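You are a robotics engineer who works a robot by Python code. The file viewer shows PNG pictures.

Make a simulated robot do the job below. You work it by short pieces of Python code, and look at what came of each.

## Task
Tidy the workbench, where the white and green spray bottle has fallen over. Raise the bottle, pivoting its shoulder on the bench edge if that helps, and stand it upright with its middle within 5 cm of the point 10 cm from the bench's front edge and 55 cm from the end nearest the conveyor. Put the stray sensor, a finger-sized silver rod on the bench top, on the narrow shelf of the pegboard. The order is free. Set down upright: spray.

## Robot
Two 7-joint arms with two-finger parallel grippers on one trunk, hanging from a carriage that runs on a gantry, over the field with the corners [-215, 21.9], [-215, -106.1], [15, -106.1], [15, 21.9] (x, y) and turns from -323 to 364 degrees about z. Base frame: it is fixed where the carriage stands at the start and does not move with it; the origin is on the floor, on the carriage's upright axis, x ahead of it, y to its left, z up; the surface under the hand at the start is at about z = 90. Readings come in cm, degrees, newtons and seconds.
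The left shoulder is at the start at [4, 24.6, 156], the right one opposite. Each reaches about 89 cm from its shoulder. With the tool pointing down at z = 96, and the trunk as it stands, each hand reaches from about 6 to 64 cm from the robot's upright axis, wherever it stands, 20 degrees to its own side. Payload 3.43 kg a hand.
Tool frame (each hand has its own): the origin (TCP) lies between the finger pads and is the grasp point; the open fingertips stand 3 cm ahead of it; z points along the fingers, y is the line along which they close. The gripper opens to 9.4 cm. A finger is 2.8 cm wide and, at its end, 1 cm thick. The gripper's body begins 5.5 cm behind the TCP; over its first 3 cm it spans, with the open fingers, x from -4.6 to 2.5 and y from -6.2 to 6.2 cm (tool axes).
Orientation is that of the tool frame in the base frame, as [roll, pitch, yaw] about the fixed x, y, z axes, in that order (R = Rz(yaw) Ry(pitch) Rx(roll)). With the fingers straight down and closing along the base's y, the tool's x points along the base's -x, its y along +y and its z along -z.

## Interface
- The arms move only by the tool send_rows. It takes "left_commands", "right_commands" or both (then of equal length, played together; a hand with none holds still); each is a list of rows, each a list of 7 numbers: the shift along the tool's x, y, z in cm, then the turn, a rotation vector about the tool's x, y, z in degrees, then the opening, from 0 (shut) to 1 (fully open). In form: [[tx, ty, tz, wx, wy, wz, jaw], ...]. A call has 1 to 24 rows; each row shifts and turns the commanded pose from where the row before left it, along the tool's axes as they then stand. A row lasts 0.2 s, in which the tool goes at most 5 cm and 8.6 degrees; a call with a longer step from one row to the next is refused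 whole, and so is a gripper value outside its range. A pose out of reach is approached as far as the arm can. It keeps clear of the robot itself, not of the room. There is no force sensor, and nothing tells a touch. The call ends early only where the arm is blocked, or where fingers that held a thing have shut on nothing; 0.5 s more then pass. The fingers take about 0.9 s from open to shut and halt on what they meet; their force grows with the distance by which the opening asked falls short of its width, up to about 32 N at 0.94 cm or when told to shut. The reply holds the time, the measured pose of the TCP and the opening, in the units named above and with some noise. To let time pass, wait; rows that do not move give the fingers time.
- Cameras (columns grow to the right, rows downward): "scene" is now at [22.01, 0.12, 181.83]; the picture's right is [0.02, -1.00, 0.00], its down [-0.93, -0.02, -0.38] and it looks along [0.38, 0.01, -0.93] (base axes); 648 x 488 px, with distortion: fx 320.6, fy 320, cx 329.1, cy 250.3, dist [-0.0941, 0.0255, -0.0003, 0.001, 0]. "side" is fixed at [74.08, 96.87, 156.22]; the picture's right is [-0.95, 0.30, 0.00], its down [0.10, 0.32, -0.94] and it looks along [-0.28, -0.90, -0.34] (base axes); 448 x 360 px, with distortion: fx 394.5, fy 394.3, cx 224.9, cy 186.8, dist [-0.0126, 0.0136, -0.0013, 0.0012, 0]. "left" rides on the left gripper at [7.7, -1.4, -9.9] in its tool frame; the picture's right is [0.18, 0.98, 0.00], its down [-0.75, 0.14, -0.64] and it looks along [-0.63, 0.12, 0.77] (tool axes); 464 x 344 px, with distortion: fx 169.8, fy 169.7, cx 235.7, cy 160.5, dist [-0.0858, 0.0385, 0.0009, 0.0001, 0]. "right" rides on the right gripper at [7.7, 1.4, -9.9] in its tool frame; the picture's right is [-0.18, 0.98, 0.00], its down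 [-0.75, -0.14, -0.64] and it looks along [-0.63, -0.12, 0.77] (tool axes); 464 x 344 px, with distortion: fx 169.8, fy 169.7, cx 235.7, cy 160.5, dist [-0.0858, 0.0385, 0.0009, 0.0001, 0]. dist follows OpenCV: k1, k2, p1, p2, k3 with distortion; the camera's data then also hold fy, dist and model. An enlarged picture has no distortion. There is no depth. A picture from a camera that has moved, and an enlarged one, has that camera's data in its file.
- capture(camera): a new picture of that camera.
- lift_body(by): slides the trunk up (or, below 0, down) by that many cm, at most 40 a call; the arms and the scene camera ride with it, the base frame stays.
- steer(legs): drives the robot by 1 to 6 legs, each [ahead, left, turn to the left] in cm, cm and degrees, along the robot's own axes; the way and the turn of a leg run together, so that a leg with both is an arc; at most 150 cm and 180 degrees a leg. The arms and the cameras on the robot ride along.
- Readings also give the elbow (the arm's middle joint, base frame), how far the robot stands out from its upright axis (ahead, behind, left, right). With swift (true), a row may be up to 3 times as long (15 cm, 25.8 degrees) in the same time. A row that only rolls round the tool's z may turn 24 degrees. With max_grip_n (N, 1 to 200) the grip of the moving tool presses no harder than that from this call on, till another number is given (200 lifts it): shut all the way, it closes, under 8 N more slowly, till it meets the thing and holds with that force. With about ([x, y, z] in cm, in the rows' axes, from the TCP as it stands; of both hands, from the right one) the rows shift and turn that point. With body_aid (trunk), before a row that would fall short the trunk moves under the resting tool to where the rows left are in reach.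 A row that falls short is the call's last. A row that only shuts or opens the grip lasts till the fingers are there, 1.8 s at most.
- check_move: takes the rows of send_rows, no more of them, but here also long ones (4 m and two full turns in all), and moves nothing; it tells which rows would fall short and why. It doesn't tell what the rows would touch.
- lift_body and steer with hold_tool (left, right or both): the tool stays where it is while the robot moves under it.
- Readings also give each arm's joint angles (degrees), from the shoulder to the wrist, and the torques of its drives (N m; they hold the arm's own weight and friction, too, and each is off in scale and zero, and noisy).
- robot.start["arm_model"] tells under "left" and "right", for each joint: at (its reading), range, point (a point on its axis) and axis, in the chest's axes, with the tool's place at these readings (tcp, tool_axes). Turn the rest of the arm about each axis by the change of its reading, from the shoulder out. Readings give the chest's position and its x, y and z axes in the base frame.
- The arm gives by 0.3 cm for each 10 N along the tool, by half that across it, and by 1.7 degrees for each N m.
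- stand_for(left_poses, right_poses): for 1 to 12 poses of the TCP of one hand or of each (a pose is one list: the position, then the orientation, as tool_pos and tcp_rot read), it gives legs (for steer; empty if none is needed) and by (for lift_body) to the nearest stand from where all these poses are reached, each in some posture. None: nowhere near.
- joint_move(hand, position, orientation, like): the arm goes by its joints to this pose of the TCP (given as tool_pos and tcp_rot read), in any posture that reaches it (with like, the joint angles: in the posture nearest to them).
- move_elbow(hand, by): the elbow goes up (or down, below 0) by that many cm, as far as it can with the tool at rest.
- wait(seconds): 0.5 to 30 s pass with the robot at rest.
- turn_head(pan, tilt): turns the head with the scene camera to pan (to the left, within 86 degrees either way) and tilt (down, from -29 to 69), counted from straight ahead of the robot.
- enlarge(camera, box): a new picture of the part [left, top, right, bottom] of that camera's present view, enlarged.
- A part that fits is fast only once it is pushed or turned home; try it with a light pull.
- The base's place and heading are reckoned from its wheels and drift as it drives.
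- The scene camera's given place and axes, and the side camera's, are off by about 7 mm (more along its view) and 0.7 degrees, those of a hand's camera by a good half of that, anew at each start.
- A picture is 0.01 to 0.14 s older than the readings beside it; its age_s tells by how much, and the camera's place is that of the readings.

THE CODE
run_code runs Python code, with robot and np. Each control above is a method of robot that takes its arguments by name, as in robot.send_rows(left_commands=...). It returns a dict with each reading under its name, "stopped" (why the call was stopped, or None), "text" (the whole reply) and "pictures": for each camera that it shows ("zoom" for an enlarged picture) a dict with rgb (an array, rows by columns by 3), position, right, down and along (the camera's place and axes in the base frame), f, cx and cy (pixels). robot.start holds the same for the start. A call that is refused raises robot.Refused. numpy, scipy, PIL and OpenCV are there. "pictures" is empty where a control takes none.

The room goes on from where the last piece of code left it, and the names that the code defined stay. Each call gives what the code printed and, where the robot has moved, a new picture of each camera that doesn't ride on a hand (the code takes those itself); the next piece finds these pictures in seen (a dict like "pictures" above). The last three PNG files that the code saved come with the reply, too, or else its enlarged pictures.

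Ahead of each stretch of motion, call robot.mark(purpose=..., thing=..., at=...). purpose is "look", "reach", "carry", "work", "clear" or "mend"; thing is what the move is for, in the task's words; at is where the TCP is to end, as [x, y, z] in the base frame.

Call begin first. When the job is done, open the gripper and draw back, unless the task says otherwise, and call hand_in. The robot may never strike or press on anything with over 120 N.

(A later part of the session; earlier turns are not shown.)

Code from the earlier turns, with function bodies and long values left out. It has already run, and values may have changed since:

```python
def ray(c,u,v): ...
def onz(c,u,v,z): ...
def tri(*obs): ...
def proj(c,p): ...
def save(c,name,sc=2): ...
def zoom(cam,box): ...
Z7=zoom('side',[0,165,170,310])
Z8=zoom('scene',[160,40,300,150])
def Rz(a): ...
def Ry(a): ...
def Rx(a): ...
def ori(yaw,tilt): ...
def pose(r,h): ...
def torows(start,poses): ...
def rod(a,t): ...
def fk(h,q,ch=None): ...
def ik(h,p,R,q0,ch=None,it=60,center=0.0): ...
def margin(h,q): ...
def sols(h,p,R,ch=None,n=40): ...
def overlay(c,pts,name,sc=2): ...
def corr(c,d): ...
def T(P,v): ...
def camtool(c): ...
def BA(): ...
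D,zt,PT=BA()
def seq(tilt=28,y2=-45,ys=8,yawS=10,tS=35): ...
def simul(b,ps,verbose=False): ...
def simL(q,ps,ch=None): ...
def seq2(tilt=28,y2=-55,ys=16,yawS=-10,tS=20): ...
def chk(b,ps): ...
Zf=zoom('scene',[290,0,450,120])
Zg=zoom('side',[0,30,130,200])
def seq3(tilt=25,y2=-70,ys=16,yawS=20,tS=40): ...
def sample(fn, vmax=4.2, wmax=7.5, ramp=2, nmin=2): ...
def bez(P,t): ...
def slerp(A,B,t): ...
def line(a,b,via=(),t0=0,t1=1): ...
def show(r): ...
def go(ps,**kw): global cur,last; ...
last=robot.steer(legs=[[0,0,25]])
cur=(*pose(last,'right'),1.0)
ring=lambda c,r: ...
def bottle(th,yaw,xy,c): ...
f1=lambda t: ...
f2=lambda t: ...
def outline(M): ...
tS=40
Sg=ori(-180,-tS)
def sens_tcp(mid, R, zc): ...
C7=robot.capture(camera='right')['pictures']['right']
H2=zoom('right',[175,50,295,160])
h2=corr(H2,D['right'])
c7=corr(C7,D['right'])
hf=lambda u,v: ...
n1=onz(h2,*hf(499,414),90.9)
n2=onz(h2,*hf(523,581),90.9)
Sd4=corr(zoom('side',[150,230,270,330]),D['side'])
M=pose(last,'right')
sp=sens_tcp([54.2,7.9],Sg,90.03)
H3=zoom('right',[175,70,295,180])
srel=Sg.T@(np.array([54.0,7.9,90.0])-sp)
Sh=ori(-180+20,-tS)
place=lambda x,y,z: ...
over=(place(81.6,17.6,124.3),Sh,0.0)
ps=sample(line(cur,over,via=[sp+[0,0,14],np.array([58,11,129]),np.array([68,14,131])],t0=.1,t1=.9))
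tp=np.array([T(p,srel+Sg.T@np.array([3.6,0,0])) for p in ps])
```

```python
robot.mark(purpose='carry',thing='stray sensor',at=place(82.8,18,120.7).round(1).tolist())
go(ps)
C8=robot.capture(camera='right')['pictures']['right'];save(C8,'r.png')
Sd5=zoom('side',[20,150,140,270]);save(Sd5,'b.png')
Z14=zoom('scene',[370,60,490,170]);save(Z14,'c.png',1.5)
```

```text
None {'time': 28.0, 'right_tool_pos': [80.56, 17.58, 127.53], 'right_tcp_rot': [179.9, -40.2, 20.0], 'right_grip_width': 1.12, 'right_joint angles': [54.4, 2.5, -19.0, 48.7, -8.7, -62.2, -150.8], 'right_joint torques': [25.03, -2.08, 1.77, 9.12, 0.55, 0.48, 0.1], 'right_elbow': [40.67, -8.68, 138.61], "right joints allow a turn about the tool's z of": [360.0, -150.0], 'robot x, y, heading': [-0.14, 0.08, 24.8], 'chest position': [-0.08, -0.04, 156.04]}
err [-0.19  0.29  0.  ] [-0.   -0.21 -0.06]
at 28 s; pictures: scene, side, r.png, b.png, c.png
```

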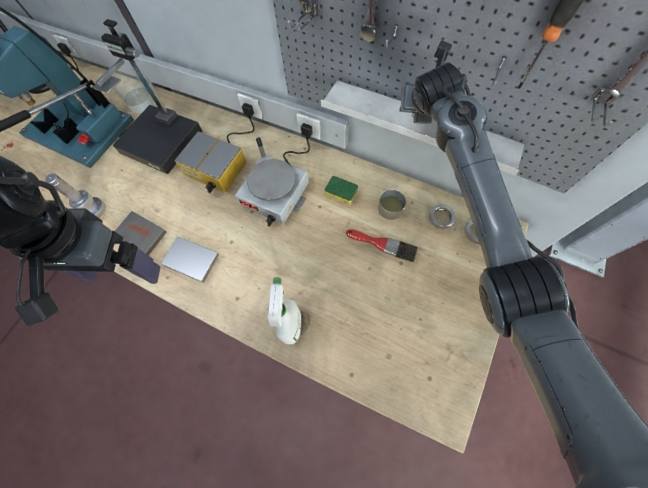

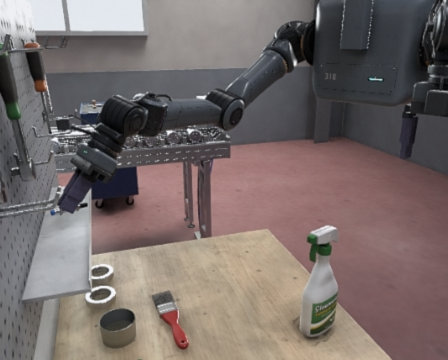

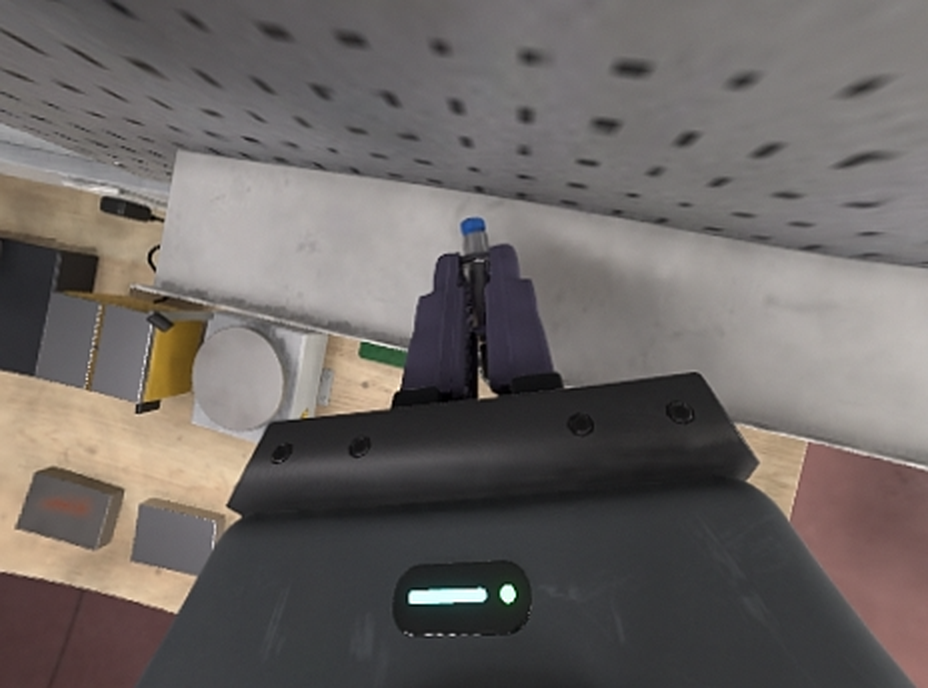

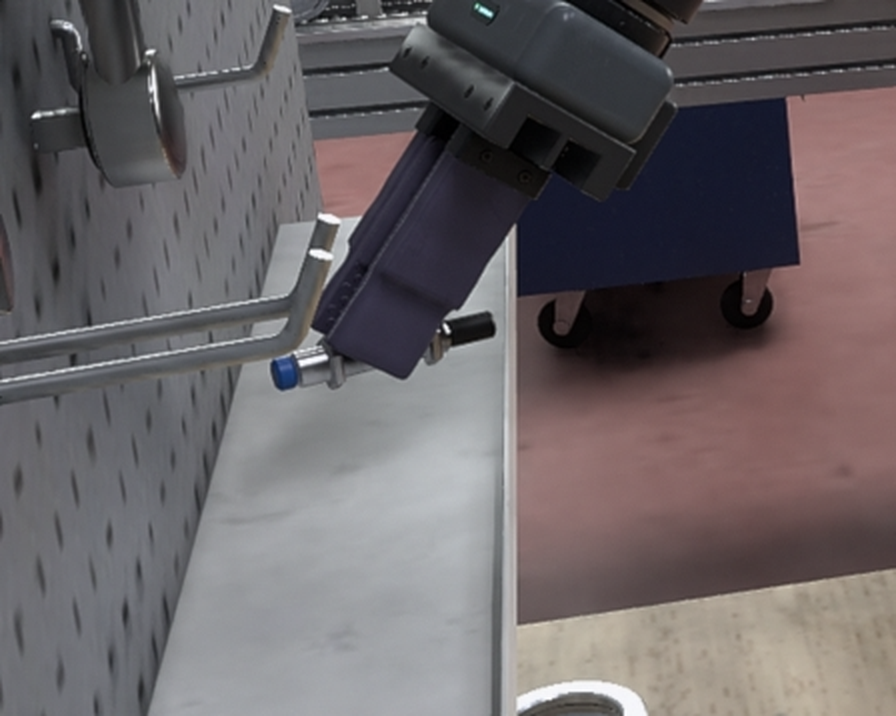

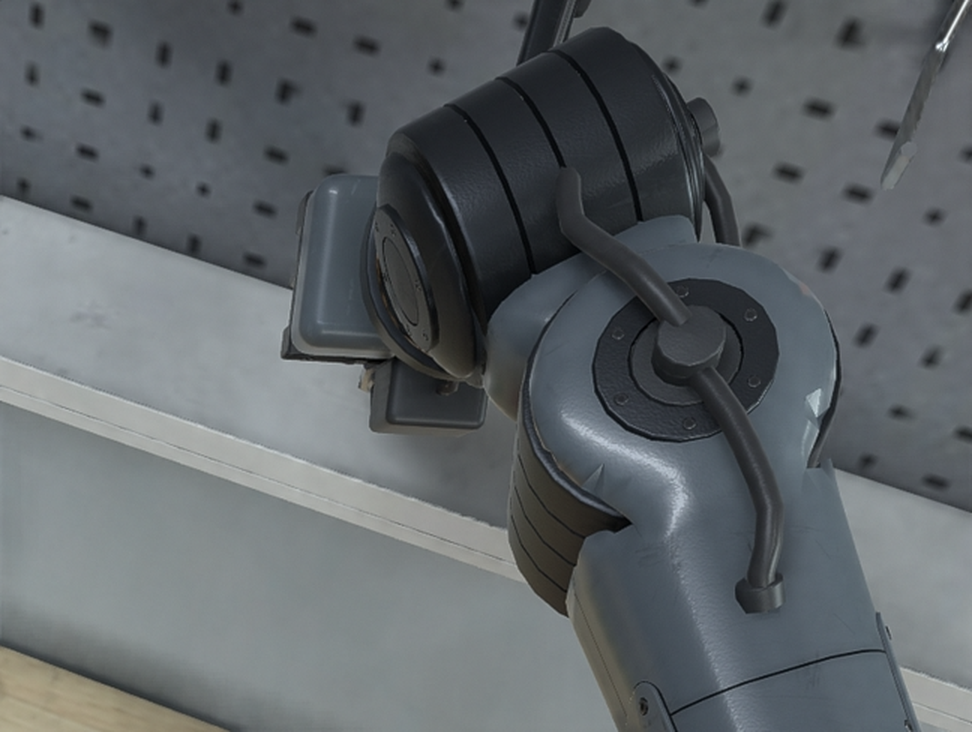

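```python
c8=corr(C8,D['right']);s7=corr(Z7,D['side']);s8=corr(Z8,D['scene']);s5=corr(Sd5,D['side'])
print('back-left',tri((c8,*hf(177,151)),(s7,69,333)),tri((c8,*hf(177,151)),(s8,136,304)),tri((c8,*hf(177,151)),(s7,69,333),(s8,136,304)))
print('lip-left',tri((c8,*hf(130,286)),(s7,239,287)),tri((c8,*hf(130,286)),(s8,95,405)))
for uv in [(177,151),(470,192),(700,234),(920,268)]: print('back',onz(c8,*hf(*uv),120.7))
for uv in [(130,286),(400,343),(745,425),(920,466)]: print('lip',onz(c8,*hf(*uv),122))
M=pose(last,'right')
ends=[T(cur,srel+Sg.T@np.array([d,0,.9])) for d in (3.6,-3.6)]
print(ends,[proj(s5,p)*2 for p in ends],tri((c8,*hf(472,219)),(s5,*hf(278,374))))
print('far corner',tri((s5,*hf(280,225)),(corr(Zf,D['scene']),337,432)))
H4=zoom('right',[50,60,150,160]);H5=zoom('right',[175,70,295,180])
```

```text
back-left (array([ 87.62,  41.06, 120.64]), [0.05, 0.05]) (array([ 87.62,  41.17, 120.62]), [0.08, 0.08]) (array([ 87.62,  41.14, 120.67]), [0.1, 0.05, 0.07])
lip-left (array([ 77.88,  41.1 , 121.88]), [0.04, 0.04]) (array([ 77.97,  41.07, 122.04]), [0.11, 0.11])
back [ 87.54  40.96 120.7 ]
back [ 87.7   20.22 120.7 ]
back [ 87.65   7.13 120.7 ]
back [ 87.72  -3.3  120.7 ]
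lip [ 77.94  40.95 122.  ]
lip [ 78.31  22.07 122.  ]
lip [ 78.08   3.53 122.  ]
lip [ 78.11  -3.8  122.  ]
[array([ 84.98,  18.83, 125.2 ]), array([ 78.22,  16.37, 125.2 ])] [array([273.8, 369.8]), array([491. , 318.4])] (array([ 84.91,  18.94, 125.11]), [0.03, 0.03])
far corner (array([ 87.76,  -9.42, 120.74]), [0.06, 0.06])
at 28 s; pictures: 133_zoom.png, 134_zoom.png
```

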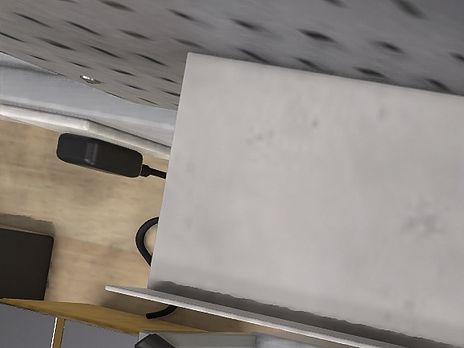

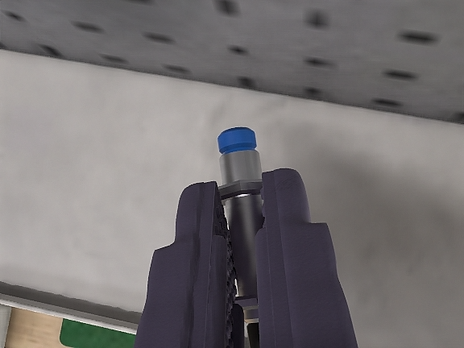

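```python
go(sample(line(cur,(place(83.0,18,120.65),Sh,0.0),via=[place(83.0,18,123.2)]),vmax=1.5))
H6=zoom('right',[175,70,295,180]);save(H6,'a.png')
Sd6=zoom('side',[30,180,110,250]);save(Sd6,'b.png')
```

```text
None {'time': 29.4, 'right_tool_pos': [82.2, 17.99, 124.08], 'right_tcp_rot': [179.9, -40.2, 20.0], 'right_grip_width': 1.12, 'right_joint angles': [59.1, 2.0, -23.4, 35.0, -10.5, -52.5, -146.4], 'right_joint torques': [24.42, -1.97, 1.4, 7.55, 0.35, 0.21, 0.08], 'right_elbow': [41.7, -7.94, 141.16], "right joints allow a turn about the tool's z of": [360.0, -140.0], 'robot x, y, heading': [-0.14, 0.08, 24.8], 'chest position': [-0.06, -0.03, 156.09]}
err [0.05 0.3  0.2 ] [-0.   -0.21 -0.06]
at 29 s; pictures: scene, side, a.png, b.png
```

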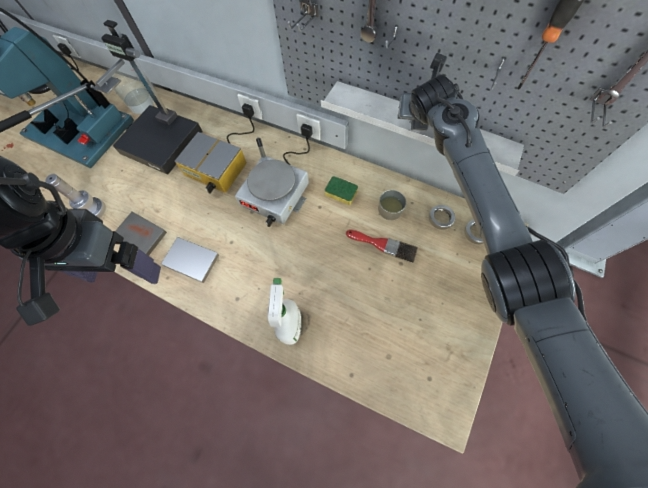

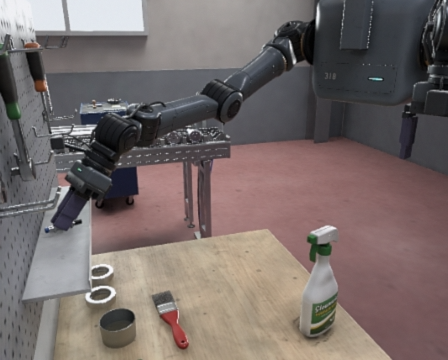

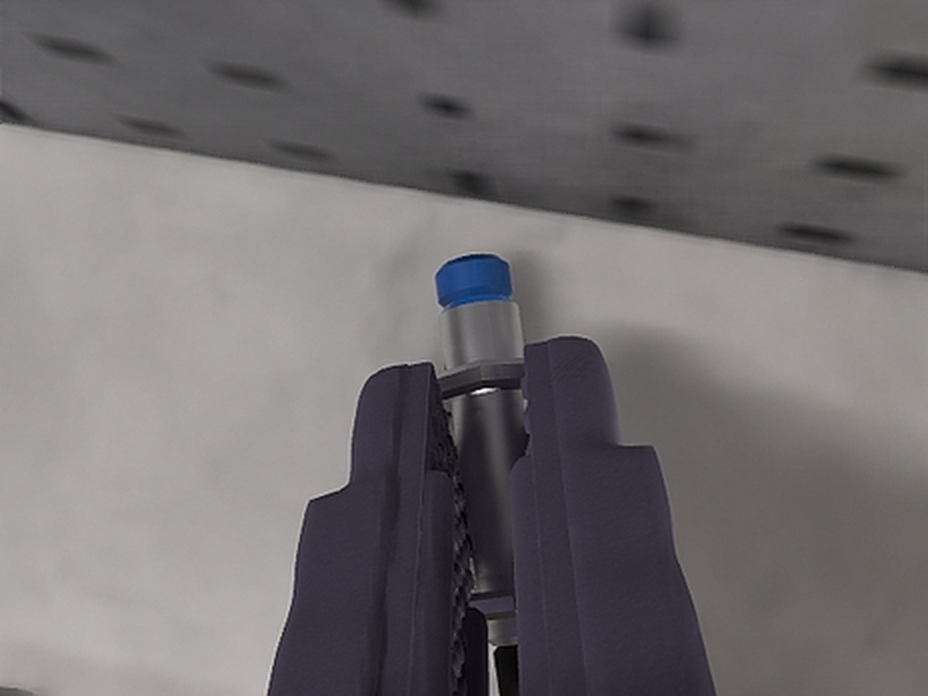

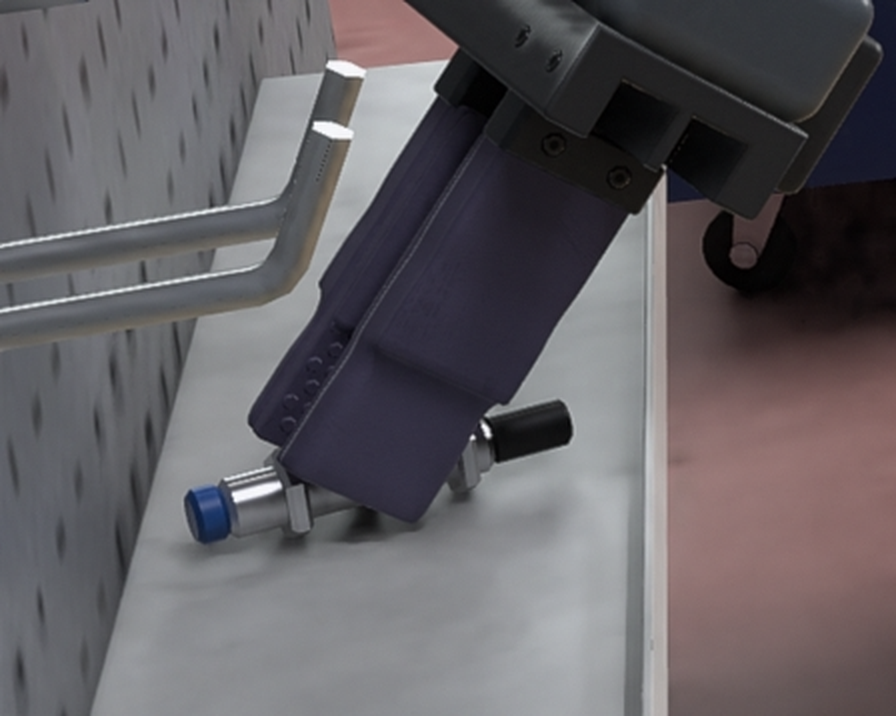

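```python
op=(cur[0],Sh,.36)
end=(np.array([67,11,132.]),Sh,.6)
robot.mark(purpose='clear',thing='stray sensor',at=end[0].tolist())
ps=sample(line(op,end,via=[cur[0]-6*Sh[:,2]+[0,0,2]]),vmax=3.5)
go([op]+ps)
Sd7=zoom('side',[20,170,140,280]);save(Sd7,'a.png',1.5)
Sd8=zoom('side',[250,210,390,355]);save(Sd8,'b.png',2)
Z15=zoom('scene',[230,265,340,385]);save(Z15,'c.png',1)
```

```text
None {'time': 32.3, 'right_tool_pos': [67.04, 11.12, 131.96], 'right_tcp_rot': [-180.0, -39.9, 19.8], 'right_grip_width': 5.64, 'right_joint angles': [31.6, 5.8, -11.3, 96.5, -26.0, -87.8, -138.3], 'right_joint torques': [19.3, -3.09, 1.91, 7.45, 0.43, 0.44, 0.03], 'right_elbow': [33.55, -14.37, 128.8], "right joints allow a turn about the tool's z of": [360.0, -120.0], 'robot x, y, heading': [-0.14, 0.08, 24.8], 'chest position': [-0.08, -0.04, 156.09]}
err [ 0.04  0.12 -0.04] [-0.03  0.09 -0.2 ]
at 32 s; pictures: scene, side, a.png, b.png, c.png
```

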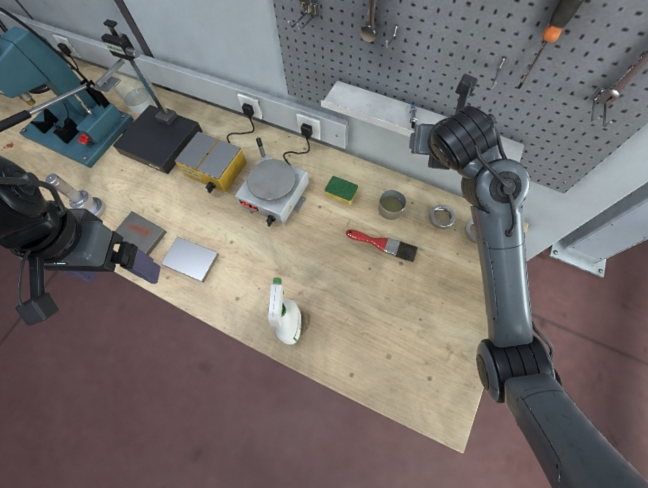

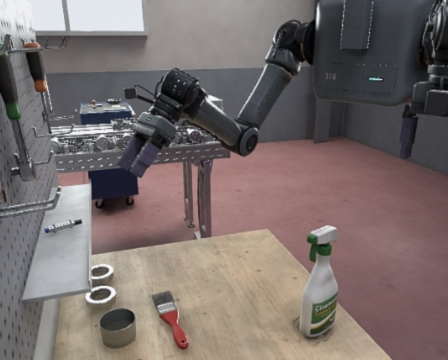

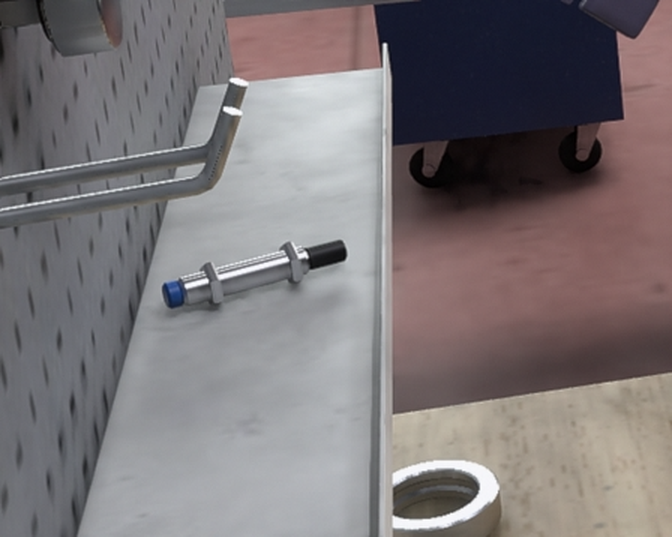

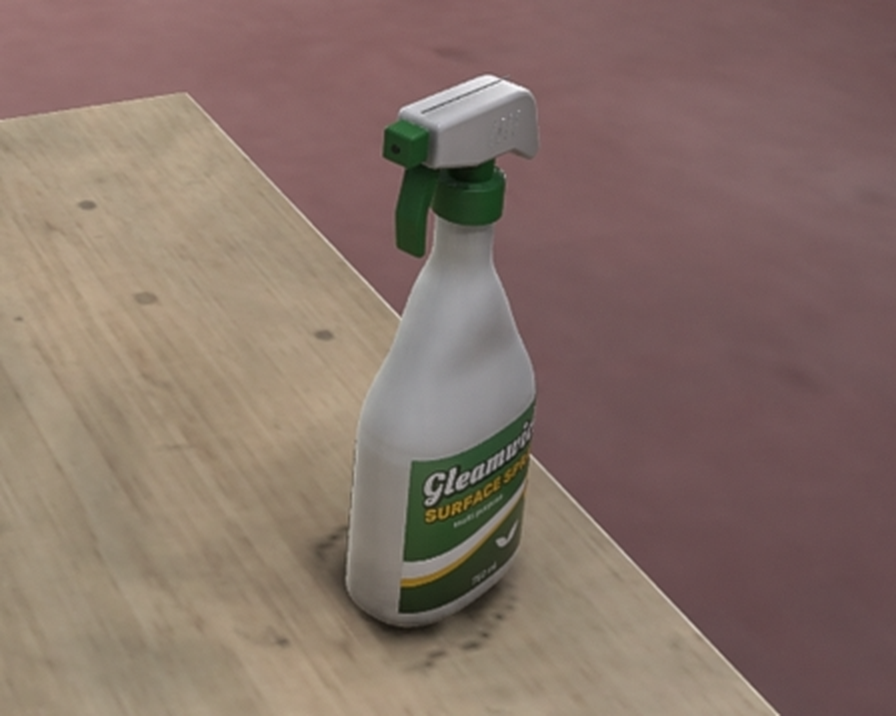

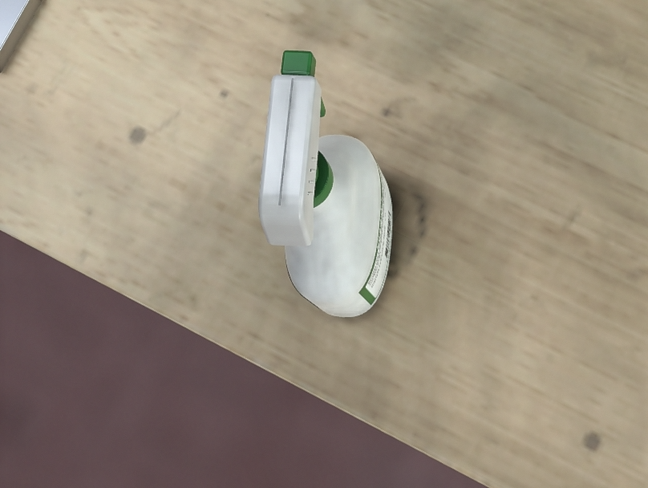

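```python
a=corr(Z15,D['scene']);b=corr(Sd8,D['side']);sc=corr(seen['scene'],D['scene'])
c,res=tri((a,303,177),(b,*hf(469,194)))
corner=onz(sc,463.5,452.5,90);edge=onz(a,250,362,90)
print(c,res,corner,edge,'from front',c[0]-edge[0],'from end',c[1]-corner[1])
```

```text
[ 27.92  27.17 111.63] [0.09, 0.09] [ 17.96 -27.41  90.  ] [17.61 29.53 90.  ] from front 10.306632709220395 from end 54.57662602058615
at 32 s; pictures: none, as the robot has not moved
```

Request:
hand_in()

```text
Handed in.
```

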